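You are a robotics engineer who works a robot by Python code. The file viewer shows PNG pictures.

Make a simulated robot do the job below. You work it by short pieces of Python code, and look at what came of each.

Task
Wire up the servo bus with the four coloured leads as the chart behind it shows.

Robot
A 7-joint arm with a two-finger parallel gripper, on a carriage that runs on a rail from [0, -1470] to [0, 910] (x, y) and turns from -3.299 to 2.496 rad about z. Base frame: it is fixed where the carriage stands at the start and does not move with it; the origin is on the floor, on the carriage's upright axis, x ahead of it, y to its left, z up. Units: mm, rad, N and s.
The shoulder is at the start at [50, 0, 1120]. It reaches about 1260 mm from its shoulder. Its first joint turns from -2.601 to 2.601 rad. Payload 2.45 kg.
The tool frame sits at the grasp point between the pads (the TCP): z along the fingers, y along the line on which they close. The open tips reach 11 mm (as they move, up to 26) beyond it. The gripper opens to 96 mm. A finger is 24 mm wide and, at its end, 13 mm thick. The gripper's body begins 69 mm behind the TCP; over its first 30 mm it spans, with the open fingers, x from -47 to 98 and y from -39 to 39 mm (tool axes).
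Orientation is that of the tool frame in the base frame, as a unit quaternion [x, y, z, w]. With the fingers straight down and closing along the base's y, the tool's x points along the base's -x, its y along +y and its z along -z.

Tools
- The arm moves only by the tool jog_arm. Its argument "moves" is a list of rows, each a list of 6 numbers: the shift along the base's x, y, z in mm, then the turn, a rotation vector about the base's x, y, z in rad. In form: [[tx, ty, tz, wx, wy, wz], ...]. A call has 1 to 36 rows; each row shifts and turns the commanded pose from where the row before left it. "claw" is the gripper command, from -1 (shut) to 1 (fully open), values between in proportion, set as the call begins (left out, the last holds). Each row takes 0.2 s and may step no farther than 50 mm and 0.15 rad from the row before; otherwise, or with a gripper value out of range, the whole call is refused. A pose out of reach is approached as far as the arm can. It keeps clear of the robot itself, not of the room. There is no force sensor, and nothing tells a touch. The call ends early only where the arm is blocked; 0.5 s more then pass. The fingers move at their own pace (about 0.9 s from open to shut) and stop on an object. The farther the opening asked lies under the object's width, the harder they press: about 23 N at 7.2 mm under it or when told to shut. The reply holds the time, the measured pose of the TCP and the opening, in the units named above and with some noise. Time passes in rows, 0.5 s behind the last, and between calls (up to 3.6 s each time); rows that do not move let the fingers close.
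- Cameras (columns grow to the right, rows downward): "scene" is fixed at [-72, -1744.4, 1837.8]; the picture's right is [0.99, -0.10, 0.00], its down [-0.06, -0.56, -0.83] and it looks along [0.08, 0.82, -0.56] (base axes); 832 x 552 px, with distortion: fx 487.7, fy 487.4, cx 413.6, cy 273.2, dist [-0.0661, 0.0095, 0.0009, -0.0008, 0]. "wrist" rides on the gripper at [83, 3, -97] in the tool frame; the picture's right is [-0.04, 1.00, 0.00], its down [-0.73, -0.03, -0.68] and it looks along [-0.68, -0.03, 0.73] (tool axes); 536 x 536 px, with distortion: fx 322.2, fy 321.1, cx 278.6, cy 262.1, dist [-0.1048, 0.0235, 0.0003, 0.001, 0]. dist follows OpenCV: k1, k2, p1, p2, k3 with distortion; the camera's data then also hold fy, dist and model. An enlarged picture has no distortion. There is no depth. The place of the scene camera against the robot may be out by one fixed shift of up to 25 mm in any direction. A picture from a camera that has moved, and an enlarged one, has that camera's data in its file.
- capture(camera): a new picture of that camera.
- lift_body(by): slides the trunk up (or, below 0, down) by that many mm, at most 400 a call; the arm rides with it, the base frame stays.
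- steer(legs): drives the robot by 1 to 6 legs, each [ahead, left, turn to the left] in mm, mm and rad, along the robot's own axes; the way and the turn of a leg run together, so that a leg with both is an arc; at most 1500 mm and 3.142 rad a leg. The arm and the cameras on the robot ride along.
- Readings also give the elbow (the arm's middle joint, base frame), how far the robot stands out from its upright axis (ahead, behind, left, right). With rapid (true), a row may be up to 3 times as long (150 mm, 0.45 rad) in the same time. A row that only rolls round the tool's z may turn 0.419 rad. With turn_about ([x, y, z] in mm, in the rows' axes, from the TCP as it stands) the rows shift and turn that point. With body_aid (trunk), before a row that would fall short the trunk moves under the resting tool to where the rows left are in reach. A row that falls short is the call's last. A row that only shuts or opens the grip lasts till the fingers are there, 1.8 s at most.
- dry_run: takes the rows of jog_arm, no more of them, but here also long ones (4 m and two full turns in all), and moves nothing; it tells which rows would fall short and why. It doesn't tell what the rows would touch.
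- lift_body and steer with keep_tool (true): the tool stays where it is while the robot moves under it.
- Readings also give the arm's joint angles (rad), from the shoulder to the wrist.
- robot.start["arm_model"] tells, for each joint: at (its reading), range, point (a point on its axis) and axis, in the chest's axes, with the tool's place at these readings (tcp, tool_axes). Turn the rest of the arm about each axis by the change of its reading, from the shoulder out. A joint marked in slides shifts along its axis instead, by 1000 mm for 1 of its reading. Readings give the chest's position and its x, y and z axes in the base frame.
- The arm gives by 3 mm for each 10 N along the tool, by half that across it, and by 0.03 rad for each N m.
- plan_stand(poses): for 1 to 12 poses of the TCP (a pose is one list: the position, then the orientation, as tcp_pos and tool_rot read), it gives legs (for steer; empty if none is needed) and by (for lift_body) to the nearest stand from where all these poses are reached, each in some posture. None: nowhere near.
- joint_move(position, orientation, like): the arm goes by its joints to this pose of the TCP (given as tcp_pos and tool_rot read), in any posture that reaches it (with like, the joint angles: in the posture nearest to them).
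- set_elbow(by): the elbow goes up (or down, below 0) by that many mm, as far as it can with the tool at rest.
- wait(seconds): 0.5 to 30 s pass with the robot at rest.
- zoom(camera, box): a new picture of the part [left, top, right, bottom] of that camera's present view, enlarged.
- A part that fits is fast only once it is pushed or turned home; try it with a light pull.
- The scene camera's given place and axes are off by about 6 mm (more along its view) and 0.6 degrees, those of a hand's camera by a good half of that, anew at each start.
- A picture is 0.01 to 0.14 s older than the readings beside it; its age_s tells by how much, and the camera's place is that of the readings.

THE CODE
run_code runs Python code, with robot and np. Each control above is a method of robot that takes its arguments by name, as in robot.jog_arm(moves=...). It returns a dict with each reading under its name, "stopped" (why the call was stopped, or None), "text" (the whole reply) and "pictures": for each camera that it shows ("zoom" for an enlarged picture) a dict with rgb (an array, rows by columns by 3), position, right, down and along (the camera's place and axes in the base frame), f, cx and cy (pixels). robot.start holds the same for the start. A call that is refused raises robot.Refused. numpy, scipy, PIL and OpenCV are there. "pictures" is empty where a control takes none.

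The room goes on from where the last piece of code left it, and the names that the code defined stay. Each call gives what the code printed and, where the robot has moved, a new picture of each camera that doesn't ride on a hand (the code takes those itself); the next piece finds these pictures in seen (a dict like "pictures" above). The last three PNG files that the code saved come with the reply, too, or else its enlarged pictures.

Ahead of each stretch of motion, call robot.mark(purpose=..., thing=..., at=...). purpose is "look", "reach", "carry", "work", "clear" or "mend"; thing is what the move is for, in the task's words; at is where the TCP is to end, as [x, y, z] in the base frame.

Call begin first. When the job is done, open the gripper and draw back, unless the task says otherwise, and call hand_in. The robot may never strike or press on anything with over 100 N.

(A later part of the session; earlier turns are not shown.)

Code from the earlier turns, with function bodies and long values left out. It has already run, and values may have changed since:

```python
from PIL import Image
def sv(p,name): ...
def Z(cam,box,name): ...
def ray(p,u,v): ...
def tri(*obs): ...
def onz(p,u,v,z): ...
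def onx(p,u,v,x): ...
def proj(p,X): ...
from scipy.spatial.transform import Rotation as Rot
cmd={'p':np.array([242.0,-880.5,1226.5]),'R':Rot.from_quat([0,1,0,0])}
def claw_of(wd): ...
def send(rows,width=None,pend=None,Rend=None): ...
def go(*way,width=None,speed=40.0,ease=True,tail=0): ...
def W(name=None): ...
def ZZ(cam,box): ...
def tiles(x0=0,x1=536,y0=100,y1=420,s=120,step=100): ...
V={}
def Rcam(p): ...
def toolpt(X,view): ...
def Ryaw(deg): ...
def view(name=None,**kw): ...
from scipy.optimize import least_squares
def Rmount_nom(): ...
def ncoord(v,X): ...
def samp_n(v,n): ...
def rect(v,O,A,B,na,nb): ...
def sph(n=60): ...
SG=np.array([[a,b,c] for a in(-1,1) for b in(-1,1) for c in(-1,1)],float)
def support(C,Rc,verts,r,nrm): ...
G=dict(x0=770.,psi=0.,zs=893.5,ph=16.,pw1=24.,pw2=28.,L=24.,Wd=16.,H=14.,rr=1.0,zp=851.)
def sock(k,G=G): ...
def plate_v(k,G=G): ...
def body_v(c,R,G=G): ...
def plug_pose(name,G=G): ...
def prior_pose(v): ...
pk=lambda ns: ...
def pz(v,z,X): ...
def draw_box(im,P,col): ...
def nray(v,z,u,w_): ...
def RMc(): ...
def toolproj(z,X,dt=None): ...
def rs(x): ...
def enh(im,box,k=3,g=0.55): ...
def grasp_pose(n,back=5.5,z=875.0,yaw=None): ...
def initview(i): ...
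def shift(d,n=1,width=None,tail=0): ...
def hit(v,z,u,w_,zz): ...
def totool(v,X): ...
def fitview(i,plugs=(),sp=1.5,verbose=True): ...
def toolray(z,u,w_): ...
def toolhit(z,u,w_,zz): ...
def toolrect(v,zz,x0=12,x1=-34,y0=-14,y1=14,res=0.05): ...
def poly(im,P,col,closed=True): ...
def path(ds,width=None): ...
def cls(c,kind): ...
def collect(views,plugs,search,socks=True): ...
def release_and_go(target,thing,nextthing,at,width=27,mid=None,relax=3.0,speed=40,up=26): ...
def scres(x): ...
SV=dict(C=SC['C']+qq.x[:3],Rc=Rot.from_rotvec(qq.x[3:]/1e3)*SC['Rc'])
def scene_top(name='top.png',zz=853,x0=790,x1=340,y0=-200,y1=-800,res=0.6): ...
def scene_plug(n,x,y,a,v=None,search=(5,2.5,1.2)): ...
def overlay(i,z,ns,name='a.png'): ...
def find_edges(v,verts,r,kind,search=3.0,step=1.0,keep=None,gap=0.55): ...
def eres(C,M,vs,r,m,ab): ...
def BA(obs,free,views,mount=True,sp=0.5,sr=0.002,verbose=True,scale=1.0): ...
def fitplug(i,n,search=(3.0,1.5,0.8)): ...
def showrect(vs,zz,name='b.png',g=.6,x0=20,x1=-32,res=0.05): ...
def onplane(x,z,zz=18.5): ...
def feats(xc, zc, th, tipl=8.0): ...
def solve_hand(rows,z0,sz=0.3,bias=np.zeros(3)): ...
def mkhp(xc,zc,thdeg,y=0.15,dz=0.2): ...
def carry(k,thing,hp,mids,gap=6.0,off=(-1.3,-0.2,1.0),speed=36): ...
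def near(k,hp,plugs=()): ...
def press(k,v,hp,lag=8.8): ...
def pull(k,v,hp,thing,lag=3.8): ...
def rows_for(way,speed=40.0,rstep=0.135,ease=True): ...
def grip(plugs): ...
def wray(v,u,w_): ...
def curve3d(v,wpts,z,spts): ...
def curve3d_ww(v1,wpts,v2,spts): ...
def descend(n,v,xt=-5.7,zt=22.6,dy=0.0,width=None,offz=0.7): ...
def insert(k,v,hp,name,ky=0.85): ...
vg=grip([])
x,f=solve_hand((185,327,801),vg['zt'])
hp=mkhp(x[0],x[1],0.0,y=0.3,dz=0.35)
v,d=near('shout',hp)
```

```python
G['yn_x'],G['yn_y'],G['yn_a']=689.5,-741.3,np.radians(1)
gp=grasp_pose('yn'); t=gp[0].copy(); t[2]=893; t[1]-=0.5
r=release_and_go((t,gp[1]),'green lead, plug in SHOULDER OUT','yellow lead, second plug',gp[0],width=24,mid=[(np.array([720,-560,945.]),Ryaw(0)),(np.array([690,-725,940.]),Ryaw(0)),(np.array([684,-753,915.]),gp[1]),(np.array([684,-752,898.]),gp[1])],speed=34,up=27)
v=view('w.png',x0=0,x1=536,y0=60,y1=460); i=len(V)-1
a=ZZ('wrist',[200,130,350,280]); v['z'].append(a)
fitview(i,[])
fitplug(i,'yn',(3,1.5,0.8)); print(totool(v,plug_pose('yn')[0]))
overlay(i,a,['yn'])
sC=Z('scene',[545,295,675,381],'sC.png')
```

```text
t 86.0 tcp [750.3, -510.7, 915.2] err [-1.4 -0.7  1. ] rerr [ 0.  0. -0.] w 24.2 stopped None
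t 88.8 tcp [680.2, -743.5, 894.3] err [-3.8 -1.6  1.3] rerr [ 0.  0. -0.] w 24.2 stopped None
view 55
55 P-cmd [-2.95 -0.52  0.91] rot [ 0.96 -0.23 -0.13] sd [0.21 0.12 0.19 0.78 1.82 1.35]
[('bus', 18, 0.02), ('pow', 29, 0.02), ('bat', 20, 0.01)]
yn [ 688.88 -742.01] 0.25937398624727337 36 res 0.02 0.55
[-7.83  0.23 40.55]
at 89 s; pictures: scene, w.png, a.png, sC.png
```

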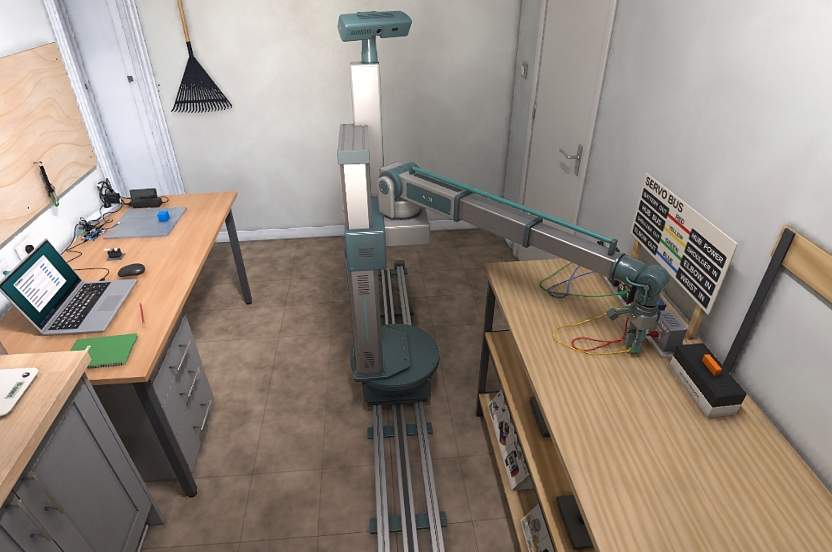

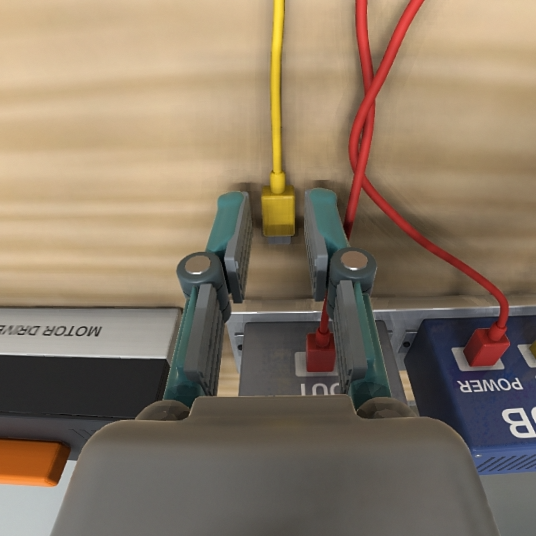

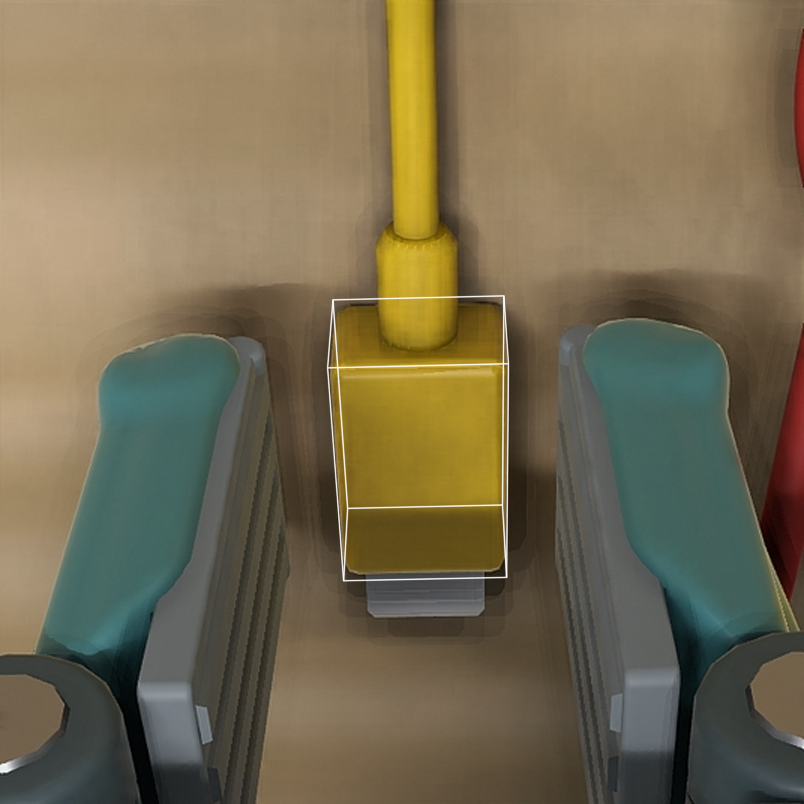

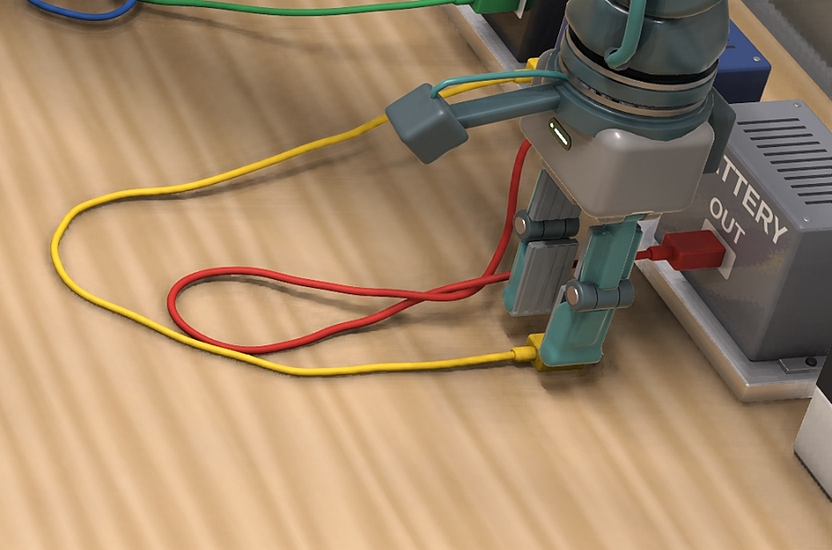

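```python
descend('yn',V[55],xt=-6.2,offz=0.0)
vg=grip([])
showrect([V[14],vg],18.5)
```

```text
target [ 682.68 -742.04  875.96] turn -0.7329835472162721
t 89.6 tcp [683.6, -740.9, 876.9] err [-0.9  0.8  0.9] rerr [0.   0.   0.01] w 24.2 stopped None
t 90.6 tcp [683.6, -740.9, 876.8] err [-0.9  0.8  0.8] rerr [0.   0.   0.01] w 15.9 stopped None
view 56
56 P-cmd [-1.31  1.23  0.76] rot [ 0.13 -0.13  1.24] sd [0.5  0.26 0.32 1.7  1.94 1.82]
[('pow', 29, 0.02)]
plug z in tool 23.360395009697868
at 91 s; pictures: scene, b.png
```

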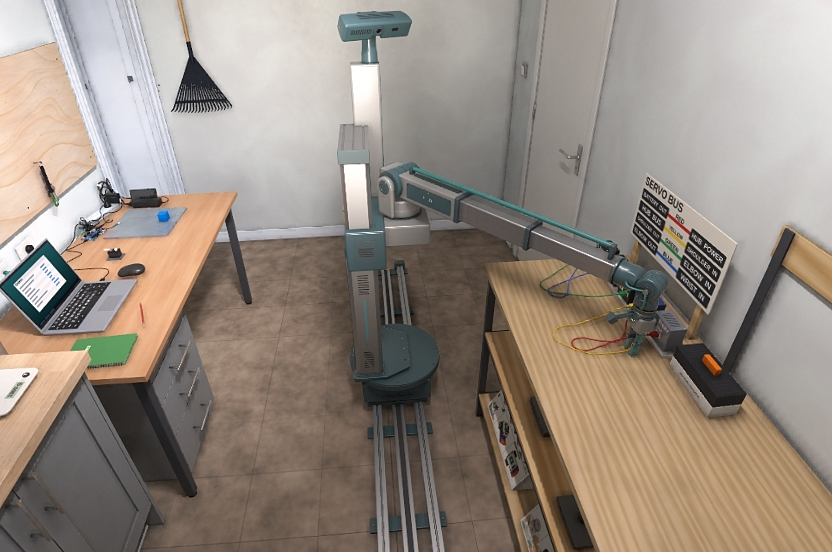

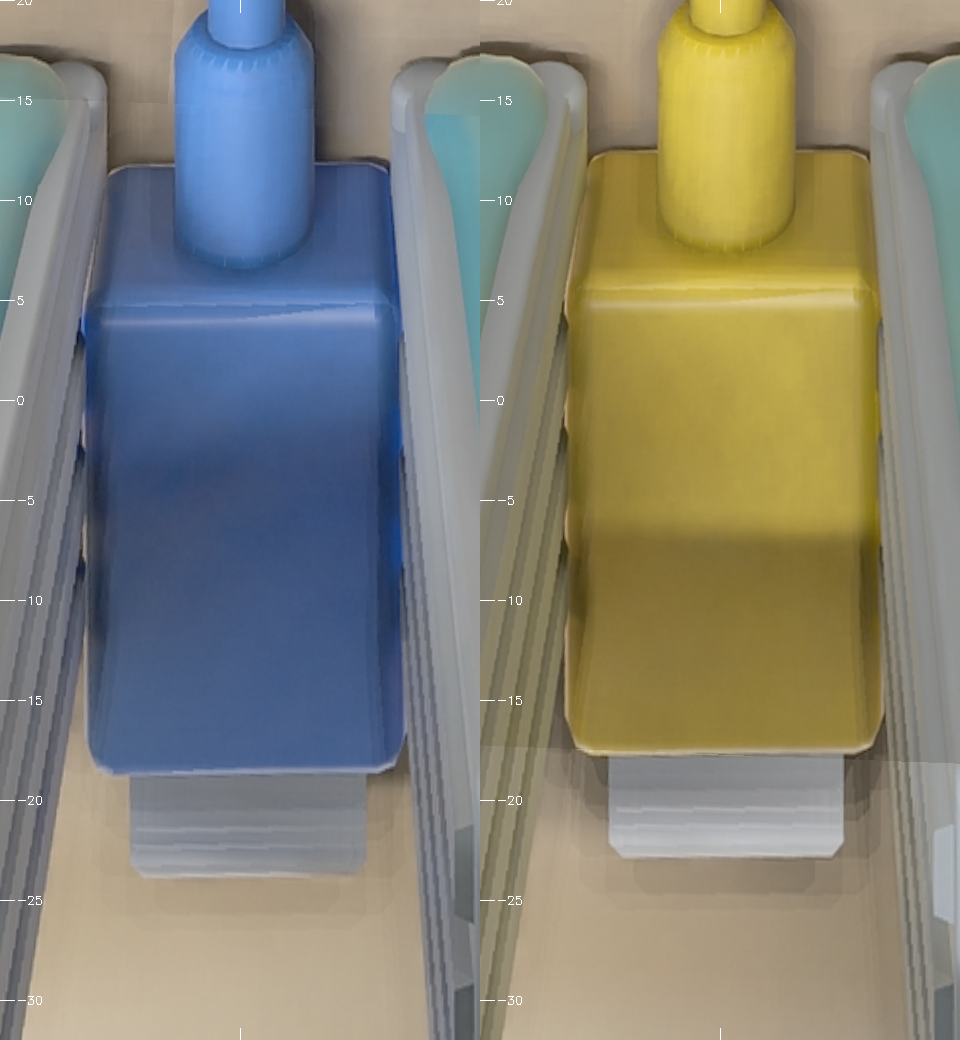

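```python
x,f=solve_hand((150,289,754),vg['zt']); print(x[:2],np.degrees(x[2]),f)
hp=mkhp(x[0],x[1],0.0,y=0.25,dz=0.35)
r=carry('shin','yellow lead, plug to SHOULDER IN',hp,[(cmd['p']+[0,-4,28],cmd['R']),([680,-728,960],Ryaw(0)),([686,-620,975],Ryaw(8)),([698,-490,955],Ryaw(6)),([708,-470,926],Ryaw(1))],speed=36,off=(-1.2,0.5,-0.3))
v,d=near('shin',hp)
showrect([vg,v],18.5)
sv_=scene_top()
```

```text
[-5.45 23.23] -0.05709723859806547 [-0.41  0.14  0.23 -0.42]
t 94.2 tcp [740.7, -473.7, 917.3] err [ 0.2 -2.1  1.6] rerr [ 0.   -0.01  0.  ] w 15.9 stopped None
view 57
57 P-cmd [-0.24 -0.16  0.08] rot [ 4.46 -1.48  2.01] sd [0.04 0.06 0.05 0.44 1.4  0.41]
[('wrin', 24, 0.02), ('wrout', 34, 0.01), ('shin', 16, 0.01), ('shout', 8, 0.01), ('bus', 28, 0.02), ('pow', 19, 0.02)]
socket minus plug face (base axes) [13.01  0.52 -0.41]  in tool [-30.46   0.75  24.02]
at 94 s; pictures: scene, a.png, b.png, top.png
```

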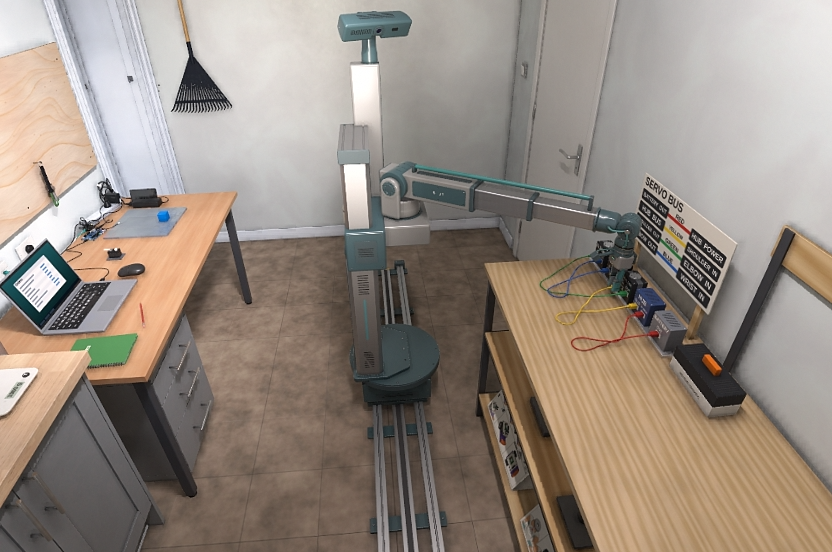

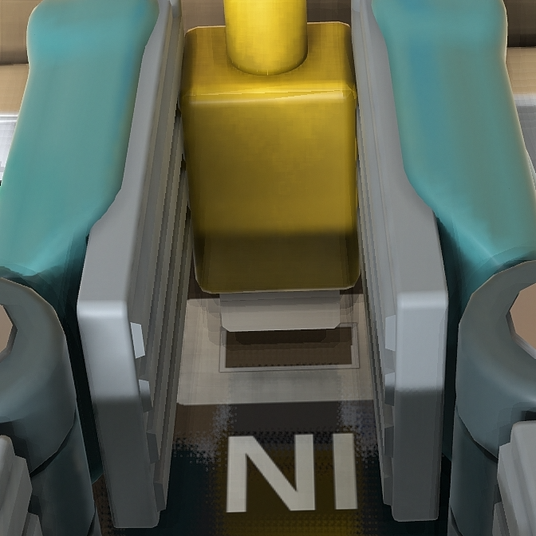

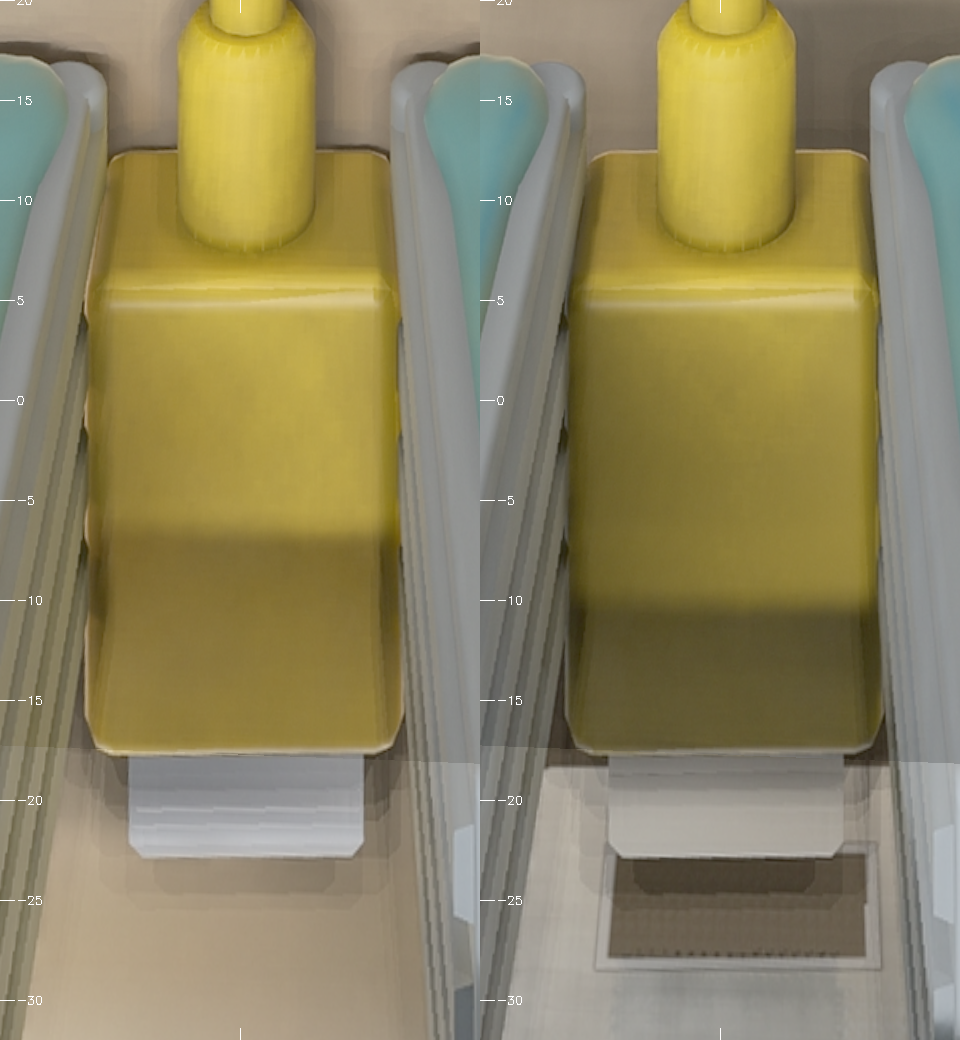

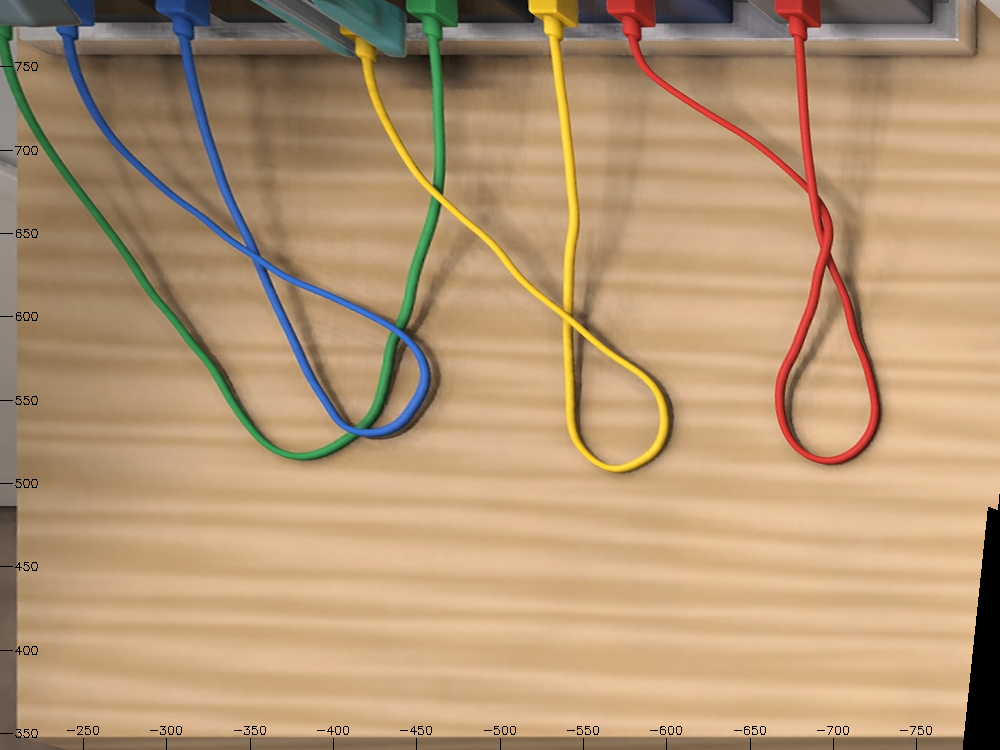

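```python
vs_=insert('shin',v,hp,('yellow','SHOULDER IN'),ky=0.3)
```

```text
t 95.3 tcp [747.3, -471.8, 916.4] err [-3.2 -0.4  1.1] rerr [0.01 0.01 0.  ] w 15.9 stopped None
view 58
58 P-cmd [-3.06  0.    0.4 ] rot [5.4  4.27 1.63] sd [0.04 0.07 0.04 0.53 1.4  0.47]
[('wrin', 24, 0.01), ('wrout', 34, 0.01), ('bus', 28, 0.01), ('pow', 15, 0.02)]
socket minus plug face (base axes) [ 5.96  0.19 -0.21]  in tool [-23.41   0.43  23.77]
press 11.693400405184025
t 96.5 tcp [753.0, -472.8, 916.7] err [-9.2 -1.4  1.4] rerr [0.   0.02 0.  ] w 15.9 stopped None
view 59
59 P-cmd [-8.57  0.24  0.57] rot [ 3.75 11.54 -1.78] sd [0.04 0.06 0.04 0.54 1.48 0.44]
[('wrin', 24, 0.02), ('wrout', 33, 0.03), ('bus', 28, 0.02), ('pow', 12, 0.03)]
socket minus plug face (base axes) [-0.06  0.04 -0.26]  in tool [-17.4    0.29  23.84]
pull -12.369779705226097
t 97.4 tcp [752.4, -470.9, 915.4] err [2.6 0.5 0.1] rerr [ 0.   -0.01  0.  ] w 15.9 stopped None
view 60
60 P-cmd [3.43 0.34 0.21] rot [ 0.09 -2.26 -1.3 ] sd [0.04 0.05 0.04 0.43 1.35 0.35]
[('wrin', 24, 0.02), ('wrout', 34, 0.01), ('shout', 9, 0.01), ('bus', 28, 0.01), ('pow', 14, 0.02)]
socket minus plug face (base axes) [-0.01  0.03 -0.14]  in tool [-17.44   0.28  23.72]
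at 97 s; pictures: scene, a.png, b.png
```

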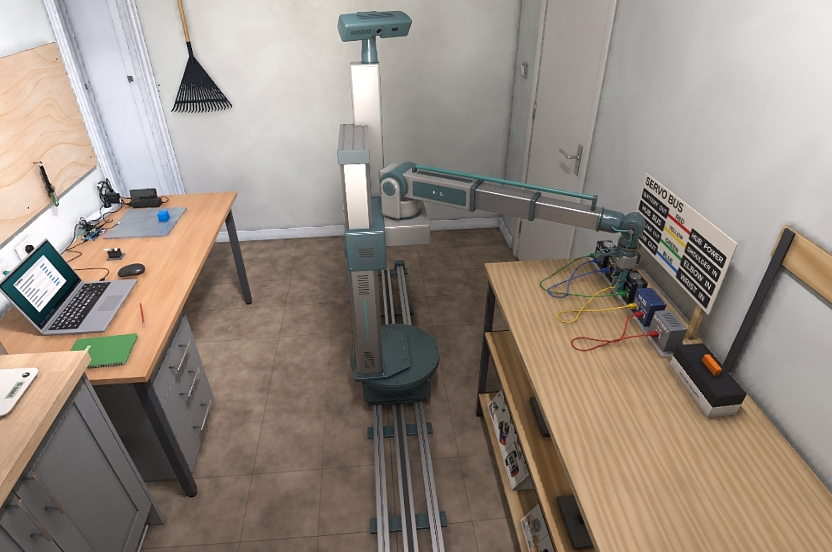

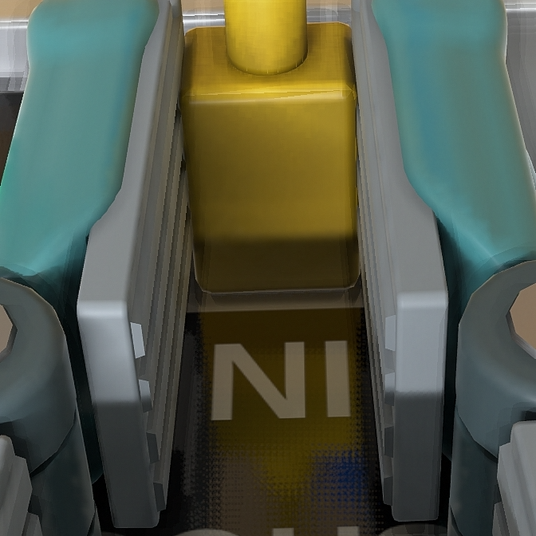

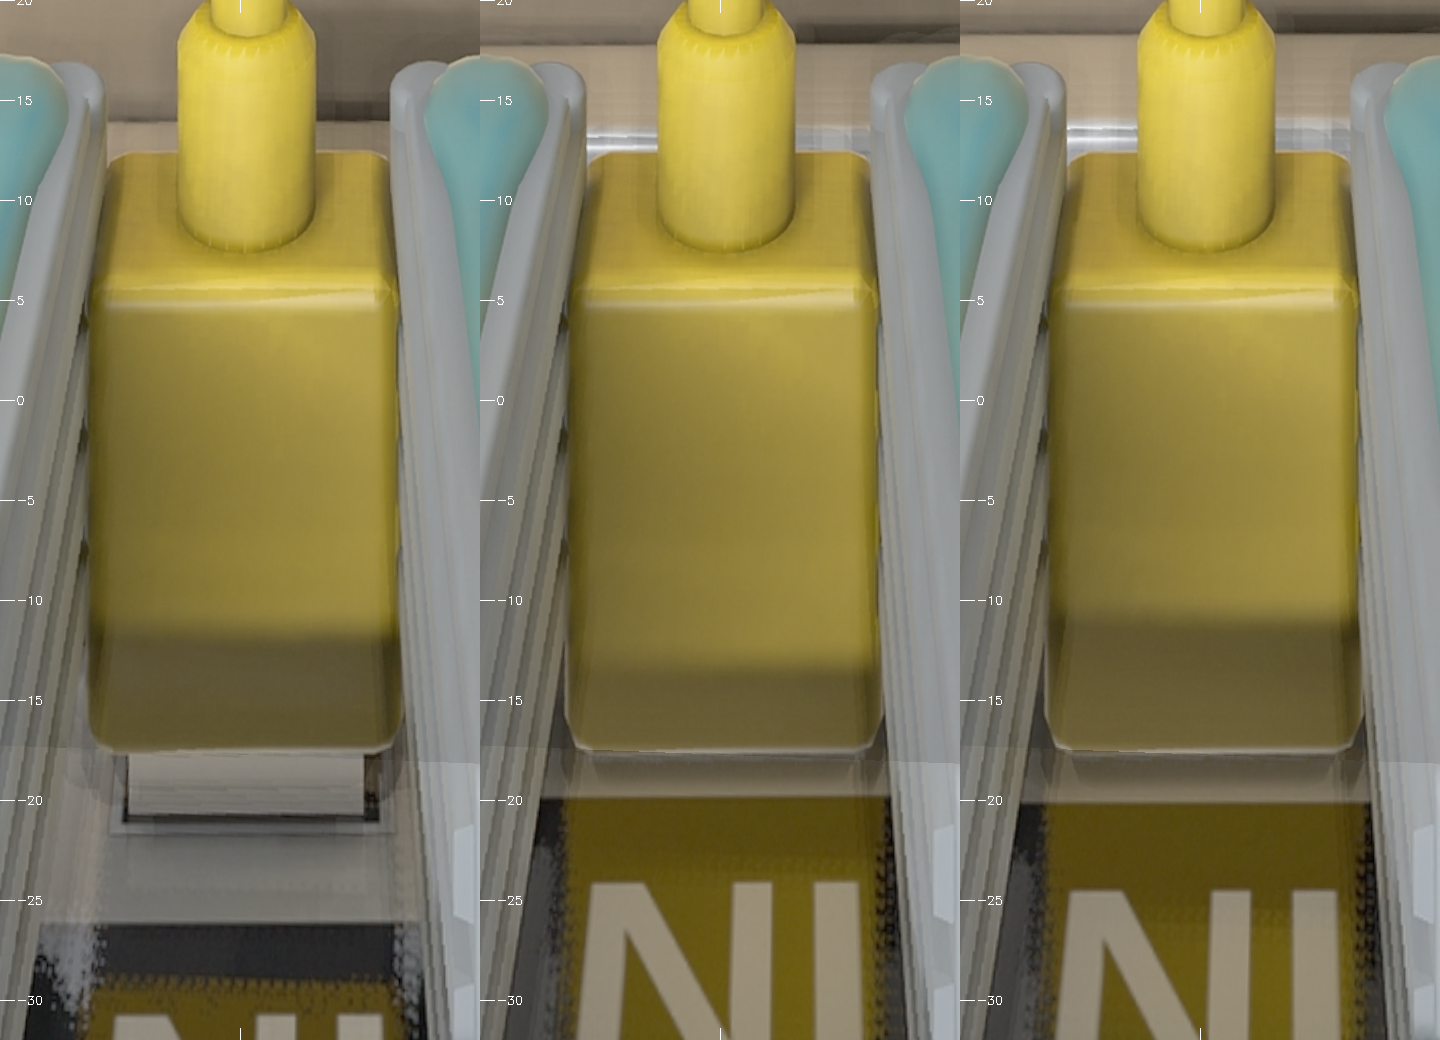

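```python
robot.mark(purpose='clear',thing='yellow lead, plug in SHOULDER IN',at=[560.,-490.,1060.])
path([[3,0,0],[0,0,0],[0,0,0]],width=24)
p0=cmd['p'].copy()
path([[-1,0,14],[-7,0,18],[-14,0,16],[-26,-3,22]])
r=go([560,-490,1060],width=96,speed=40)
v=view('w.png',x0=0,x1=536,y0=160,y1=400); i=len(V)-1
fitview(i,[])
sC=Z('scene',[530,225,700,365],'sC.png')
```

```text
t 98.1 tcp [752.0, -470.6, 914.8] err [-0.8  0.8 -0.5] rerr [0. 0. 0.] w 23.9 stopped None
t 99.5 tcp [706.3, -473.7, 984.5] err [ 1.5  0.7 -0.8] rerr [0. 0. 0.] w 23.9 stopped None
t 101.2 tcp [560.0, -490.0, 1061.1] err [0.  0.  1.1] rerr [0. 0. 0.] w 95.6 stopped None
view 61
61 P-cmd [0.41 0.98 0.79] rot [ 0.93 -0.52 -1.42] sd [0.31 0.36 0.37 0.86 1.77 0.93]
[('wrin', 24, 0.02), ('wrout', 35, 0.02), ('shin', 27, 0.02), ('shout', 26, 0.02), ('bus', 28, 0.01), ('pow', 27, 0.02)]
at 101 s; pictures: scene, w.png, sC.png
```

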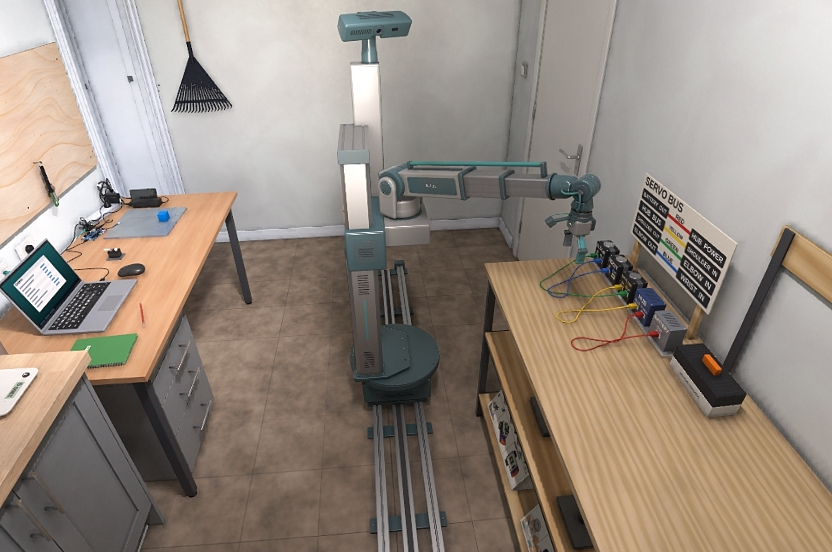

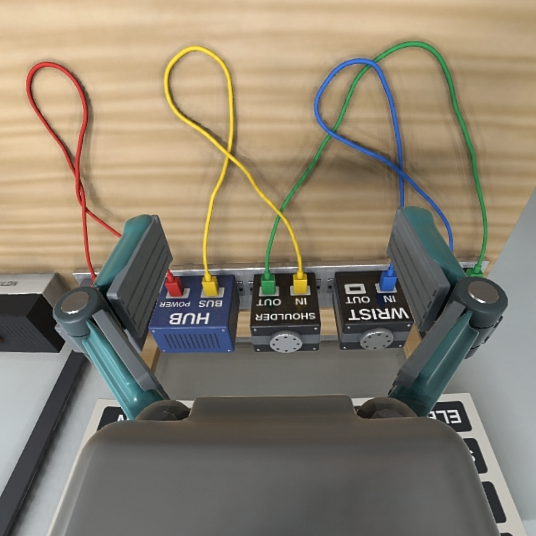

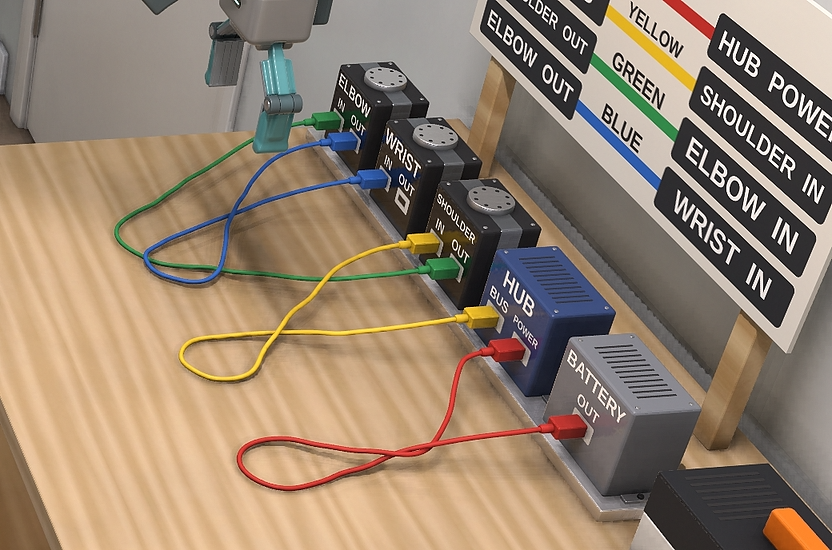

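```python
cols=dict(elin='g',elout='b',wrin='b',shin='y',shout='g',bus='y',pow='r',bat='r')
def gapfit(v,k):
    x=np.zeros(3)
    for se in (1.5,0.8):
        vs=body_v(sock(k)+[-12,0,0]+x,Rot.identity()); e=find_edges(v,vs,G['rr'],cols[k],se,step=1.0)
        if e is None or len(e[0])<20: return None
        M=v['Rc'].as_matrix(); D=np.linalg.norm(sock(k)-v['C'])
        q=least_squares(lambda x:np.concatenate([eres(v['C'],M,body_v(sock(k)+[-12,0,0]+x,Rot.identity()),G['rr'],*e)*D,[x[2]*20]]),x,loss='soft_l1',f_scale=0.15); x=q.x
    return x.round(2),len(e[0])
for k in cols: print(k,[ (j,gapfit(V[j],k)) for j in ((61,) if k not in('elin','elout','bat') else {'elin':(46,48),'elout':(46,48),'bat':(39,55)}[k])])
ims=[]
for box in ([585,238,633,270],[605,272,653,304],[618,296,680,337]):
    z=ZZ('scene',box); im=z['rgb'].copy()
    for k in cols: draw_box(im,pz(SV,z,sock(k)+[-12,0,0]+SG*np.array([24,16,12])/2),(255,255,255))
    ims.append(np.hstack([z['rgb'],im]))
Image.fromarray(np.vstack(ims)).save('a.png')
```

```text
elin [(46, (array([-0.07,  0.35,  0.  ]), 70)), (48, (array([0.16, 0.23, 0.  ]), 23))]
elout [(46, (array([ 0.08, -0.08,  0.  ]), 55)), (48, (array([ 0.7 , -0.12,  0.  ]), 56))]
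wrin [(61, (array([0.48, 0.03, 0.  ]), 56))]
shin [(61, (array([ 0.36, -0.07, -0.  ]), 53))]
shout [(61, (array([ 0.35, -0.44,  0.  ]), 57))]
bus [(61, (array([ 0.16,  0.05, -0.  ]), 40))]
pow [(61, (array([ 0.08, -0.87,  0.  ]), 56))]
bat [(39, (array([-0.02, -0.21,  0.  ]), 42)), (55, (array([ 0.44,  0.06, -0.  ]), 42))]
at 101 s; pictures: a.png
```

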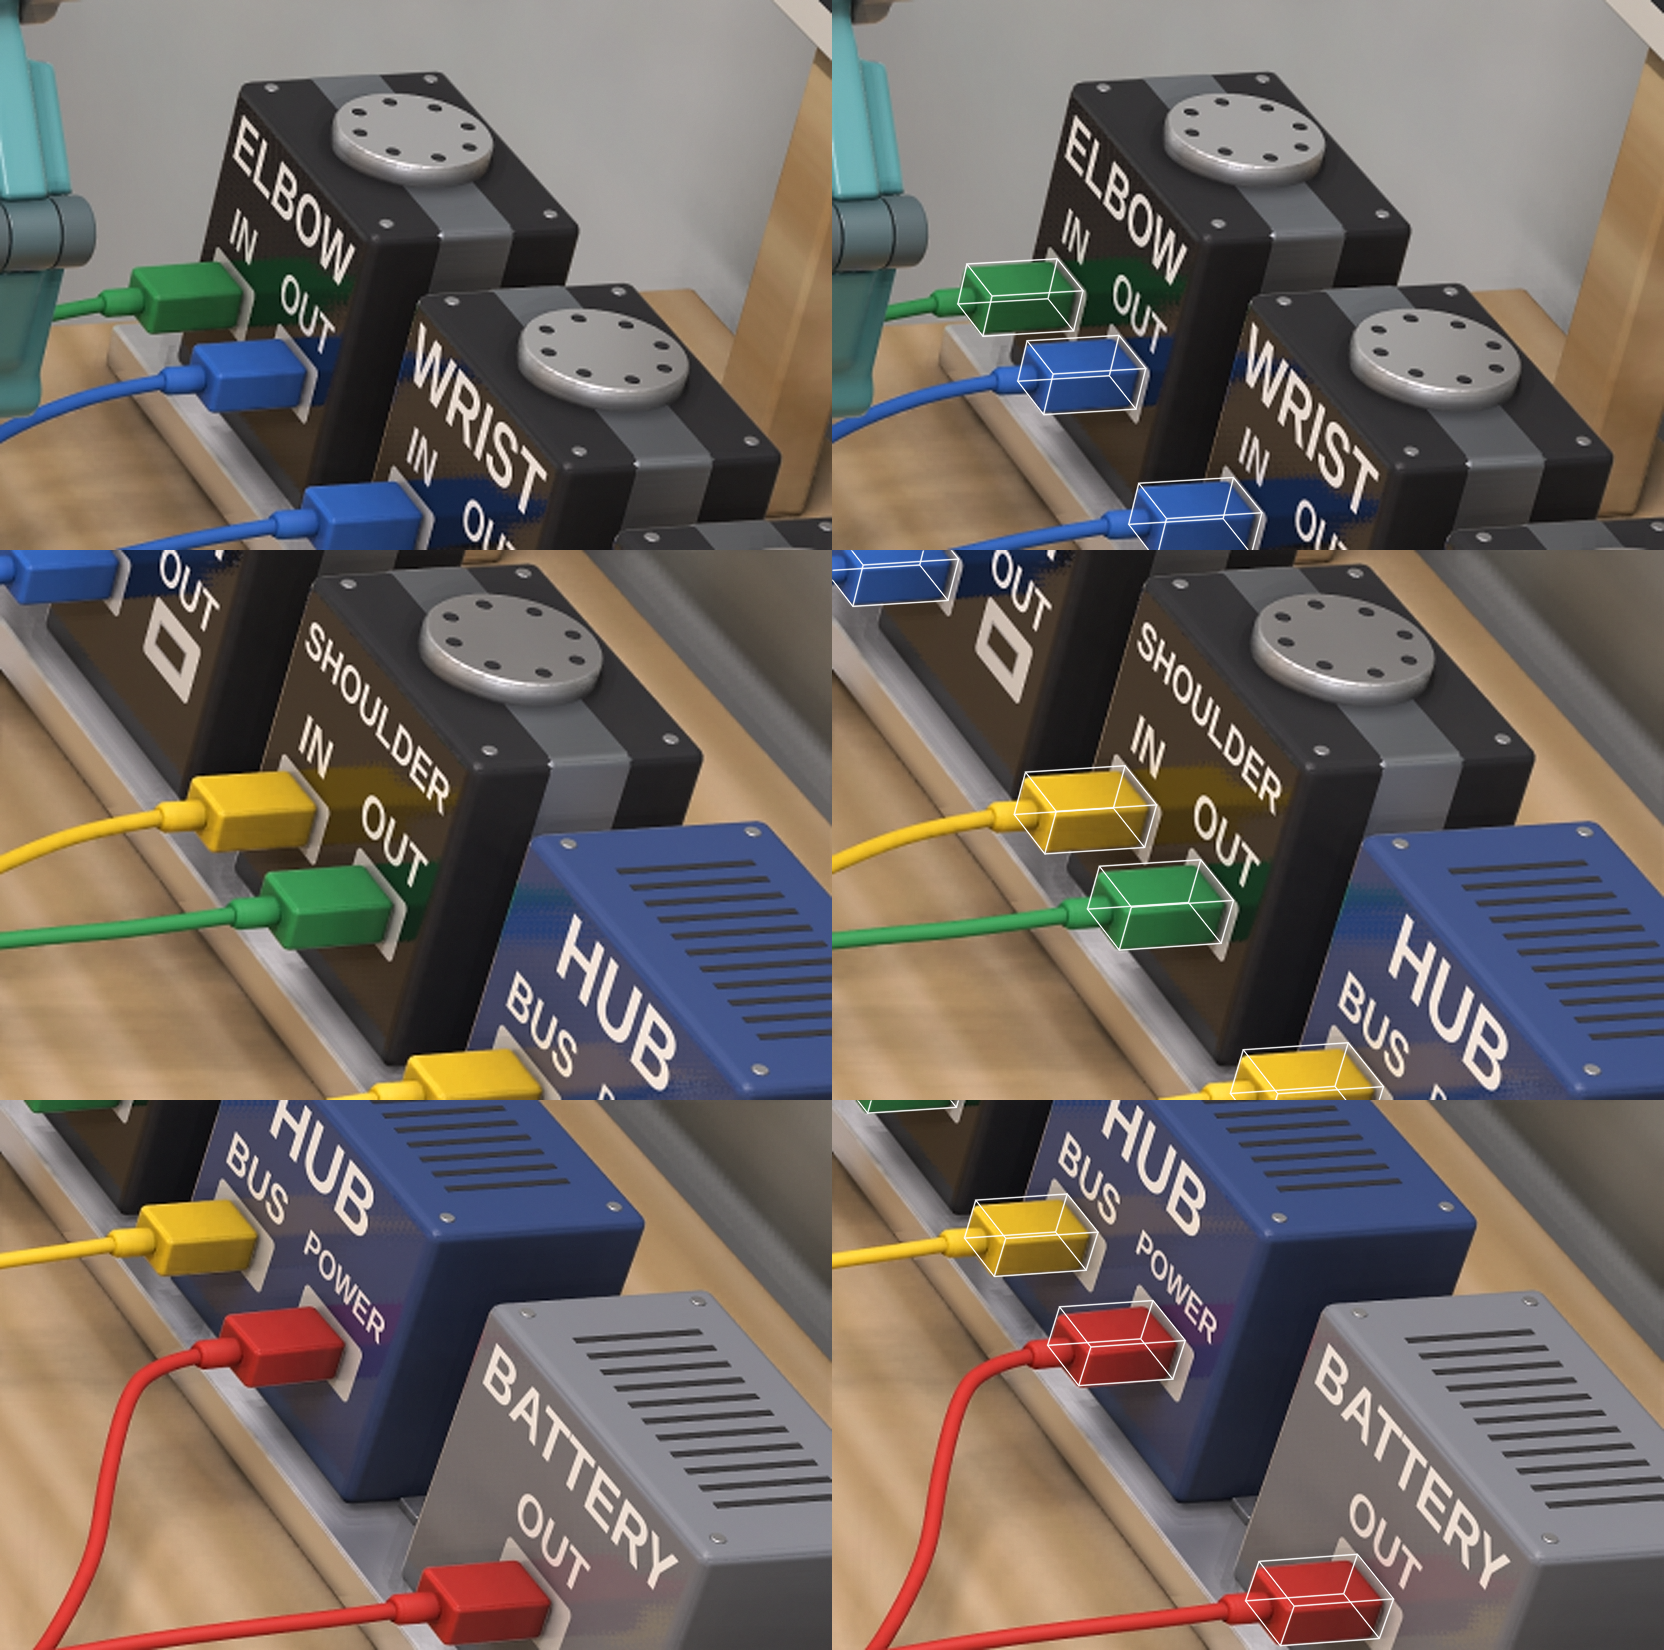

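```python
for box in ([130,250,220,340],[180,245,270,335],[240,245,330,335],[345,240,435,330]): V[61]['z'].append(ZZ('wrist',box))
def seatfit(views,k):
    x=np.zeros(5)
    def pose(x):
        R=Rot.from_rotvec([x[4]/20,x[3]/20,x[2]/20]); return sock(k)+[x[0],x[1],0]+R.apply([-12,0,0]),R
    for se in (2.0,1.0,0.6):
        E=[]
        for j in views:
            e=find_edges(V[j],body_v(*pose(x)),G['rr'],cols[k],se,step=0.7)
            if e is not None and len(e[0])>=15: E.append((j,e))
        if not E: return None
        def rs(x):
            vs=body_v(*pose(x))
            return np.concatenate([eres(V[j]['C'],V[j]['Rc'].as_matrix(),vs,G['rr'],*e)*np.linalg.norm(sock(k)-V[j]['C']) for j,e in E])
        q=least_squares(rs,x,loss='cauchy',f_scale=0.15); x=q.x
    return 'depth %.2f y %.2f yaw %.1f pitch %.1f roll %.1f res %.2f'%(x[0],x[1],*np.degrees(x[2:]/20),np.median(abs(q.fun))),[j for j,e in E]
for vs in ((31,32),(33,),(34,35),(38,39),(54,),(55,56),(60,),(61,),(54,55,56,60,61)): print('pow',seatfit(vs,'pow'))
for k,vs in dict(bat=(38,39,55),bus=(54,55,60,61),shout=(57,60,61),shin=(61,),wrin=(57,60,61),elout=(46,47,48),elin=(45,46)).items(): print(k,seatfit(vs,k))
za=Z('wrist',[140,255,230,345],'a.png')
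im=rect(V[56],[790,-590,892],[0,-.1,0],[-.1,0,0],700,700)[0]; im2=rect(V[32],[790,-590,892],[0,-.1,0],[-.1,0,0],700,700)[0]
Image.fromarray(np.hstack([im2,im]).astype(np.uint8)).save('b.png')
```

```text
pow ('depth 0.08 y 0.38 yaw 0.5 pitch -0.5 roll 0.9 res 0.07', [31, 32])
pow ('depth 0.89 y -0.18 yaw 0.3 pitch -1.2 roll 0.1 res 0.02', [33])
pow ('depth 0.67 y -0.12 yaw 1.8 pitch -1.2 roll -0.2 res 0.07', [34, 35])
pow ('depth 0.17 y -0.41 yaw 3.0 pitch -1.5 roll -0.1 res 0.02', [38, 39])
pow ('depth -0.08 y -0.58 yaw 1.9 pitch 0.0 roll -2.4 res 0.04', [54])
pow ('depth 0.68 y 0.44 yaw 1.9 pitch -0.8 roll 0.8 res 0.06', [55, 56])
pow None
pow ('depth 0.27 y -0.32 yaw 2.3 pitch -0.3 roll 0.1 res 0.02', [61])
pow ('depth -0.29 y -0.23 yaw 2.1 pitch 1.1 roll 0.0 res 0.13', [54, 55, 56, 61])
bat ('depth 0.08 y -0.39 yaw -0.5 pitch -0.1 roll -2.3 res 0.08', [38, 39, 55])
bus ('depth 0.06 y -0.40 yaw -1.1 pitch 0.6 roll -2.5 res 0.06', [54, 60, 61])
shout ('depth 0.21 y -0.37 yaw -0.1 pitch -0.4 roll -0.4 res 0.06', [57, 60, 61])
shin ('depth 0.33 y 0.05 yaw 0.5 pitch 0.4 roll 1.2 res 0.05', [61])
wrin ('depth 0.04 y 0.08 yaw 0.6 pitch 1.1 roll 0.8 res 0.09', [57, 60, 61])
elout ('depth 0.15 y -0.18 yaw -0.3 pitch 0.2 roll -1.5 res 0.13', [46, 47, 48])
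elin ('depth -0.04 y 0.56 yaw 0.8 pitch -0.2 roll 0.7 res 0.05', [45, 46])
at 101 s; pictures: a.png, b.png
```

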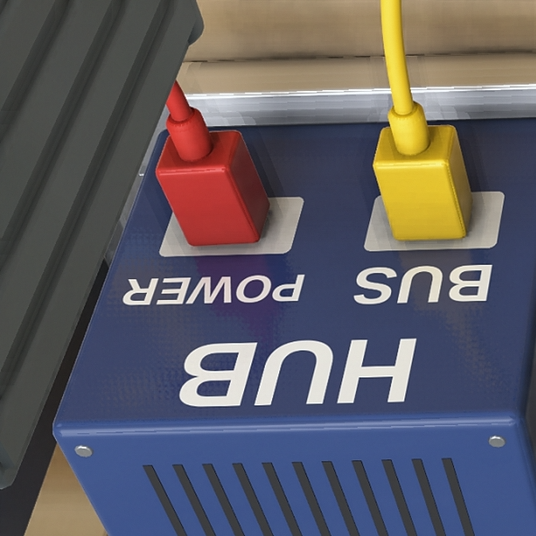

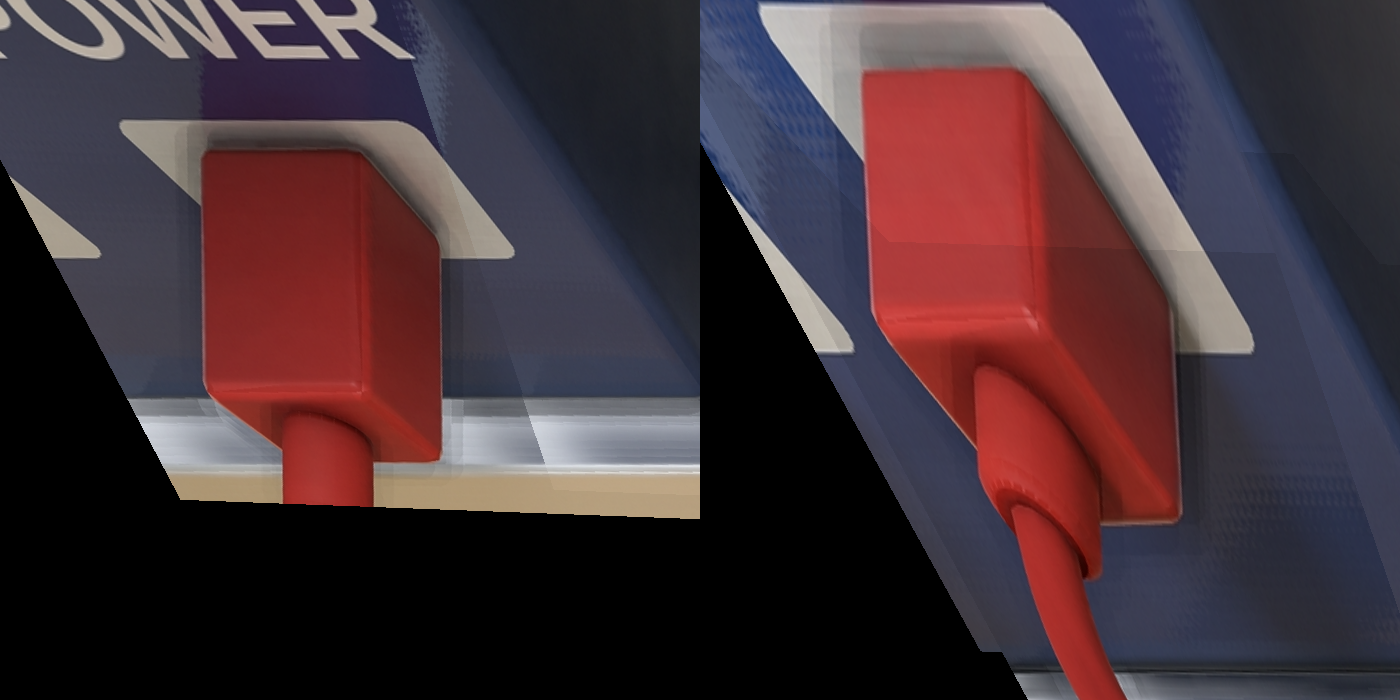

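Request:
hand_in()

```text
Handed in.
```

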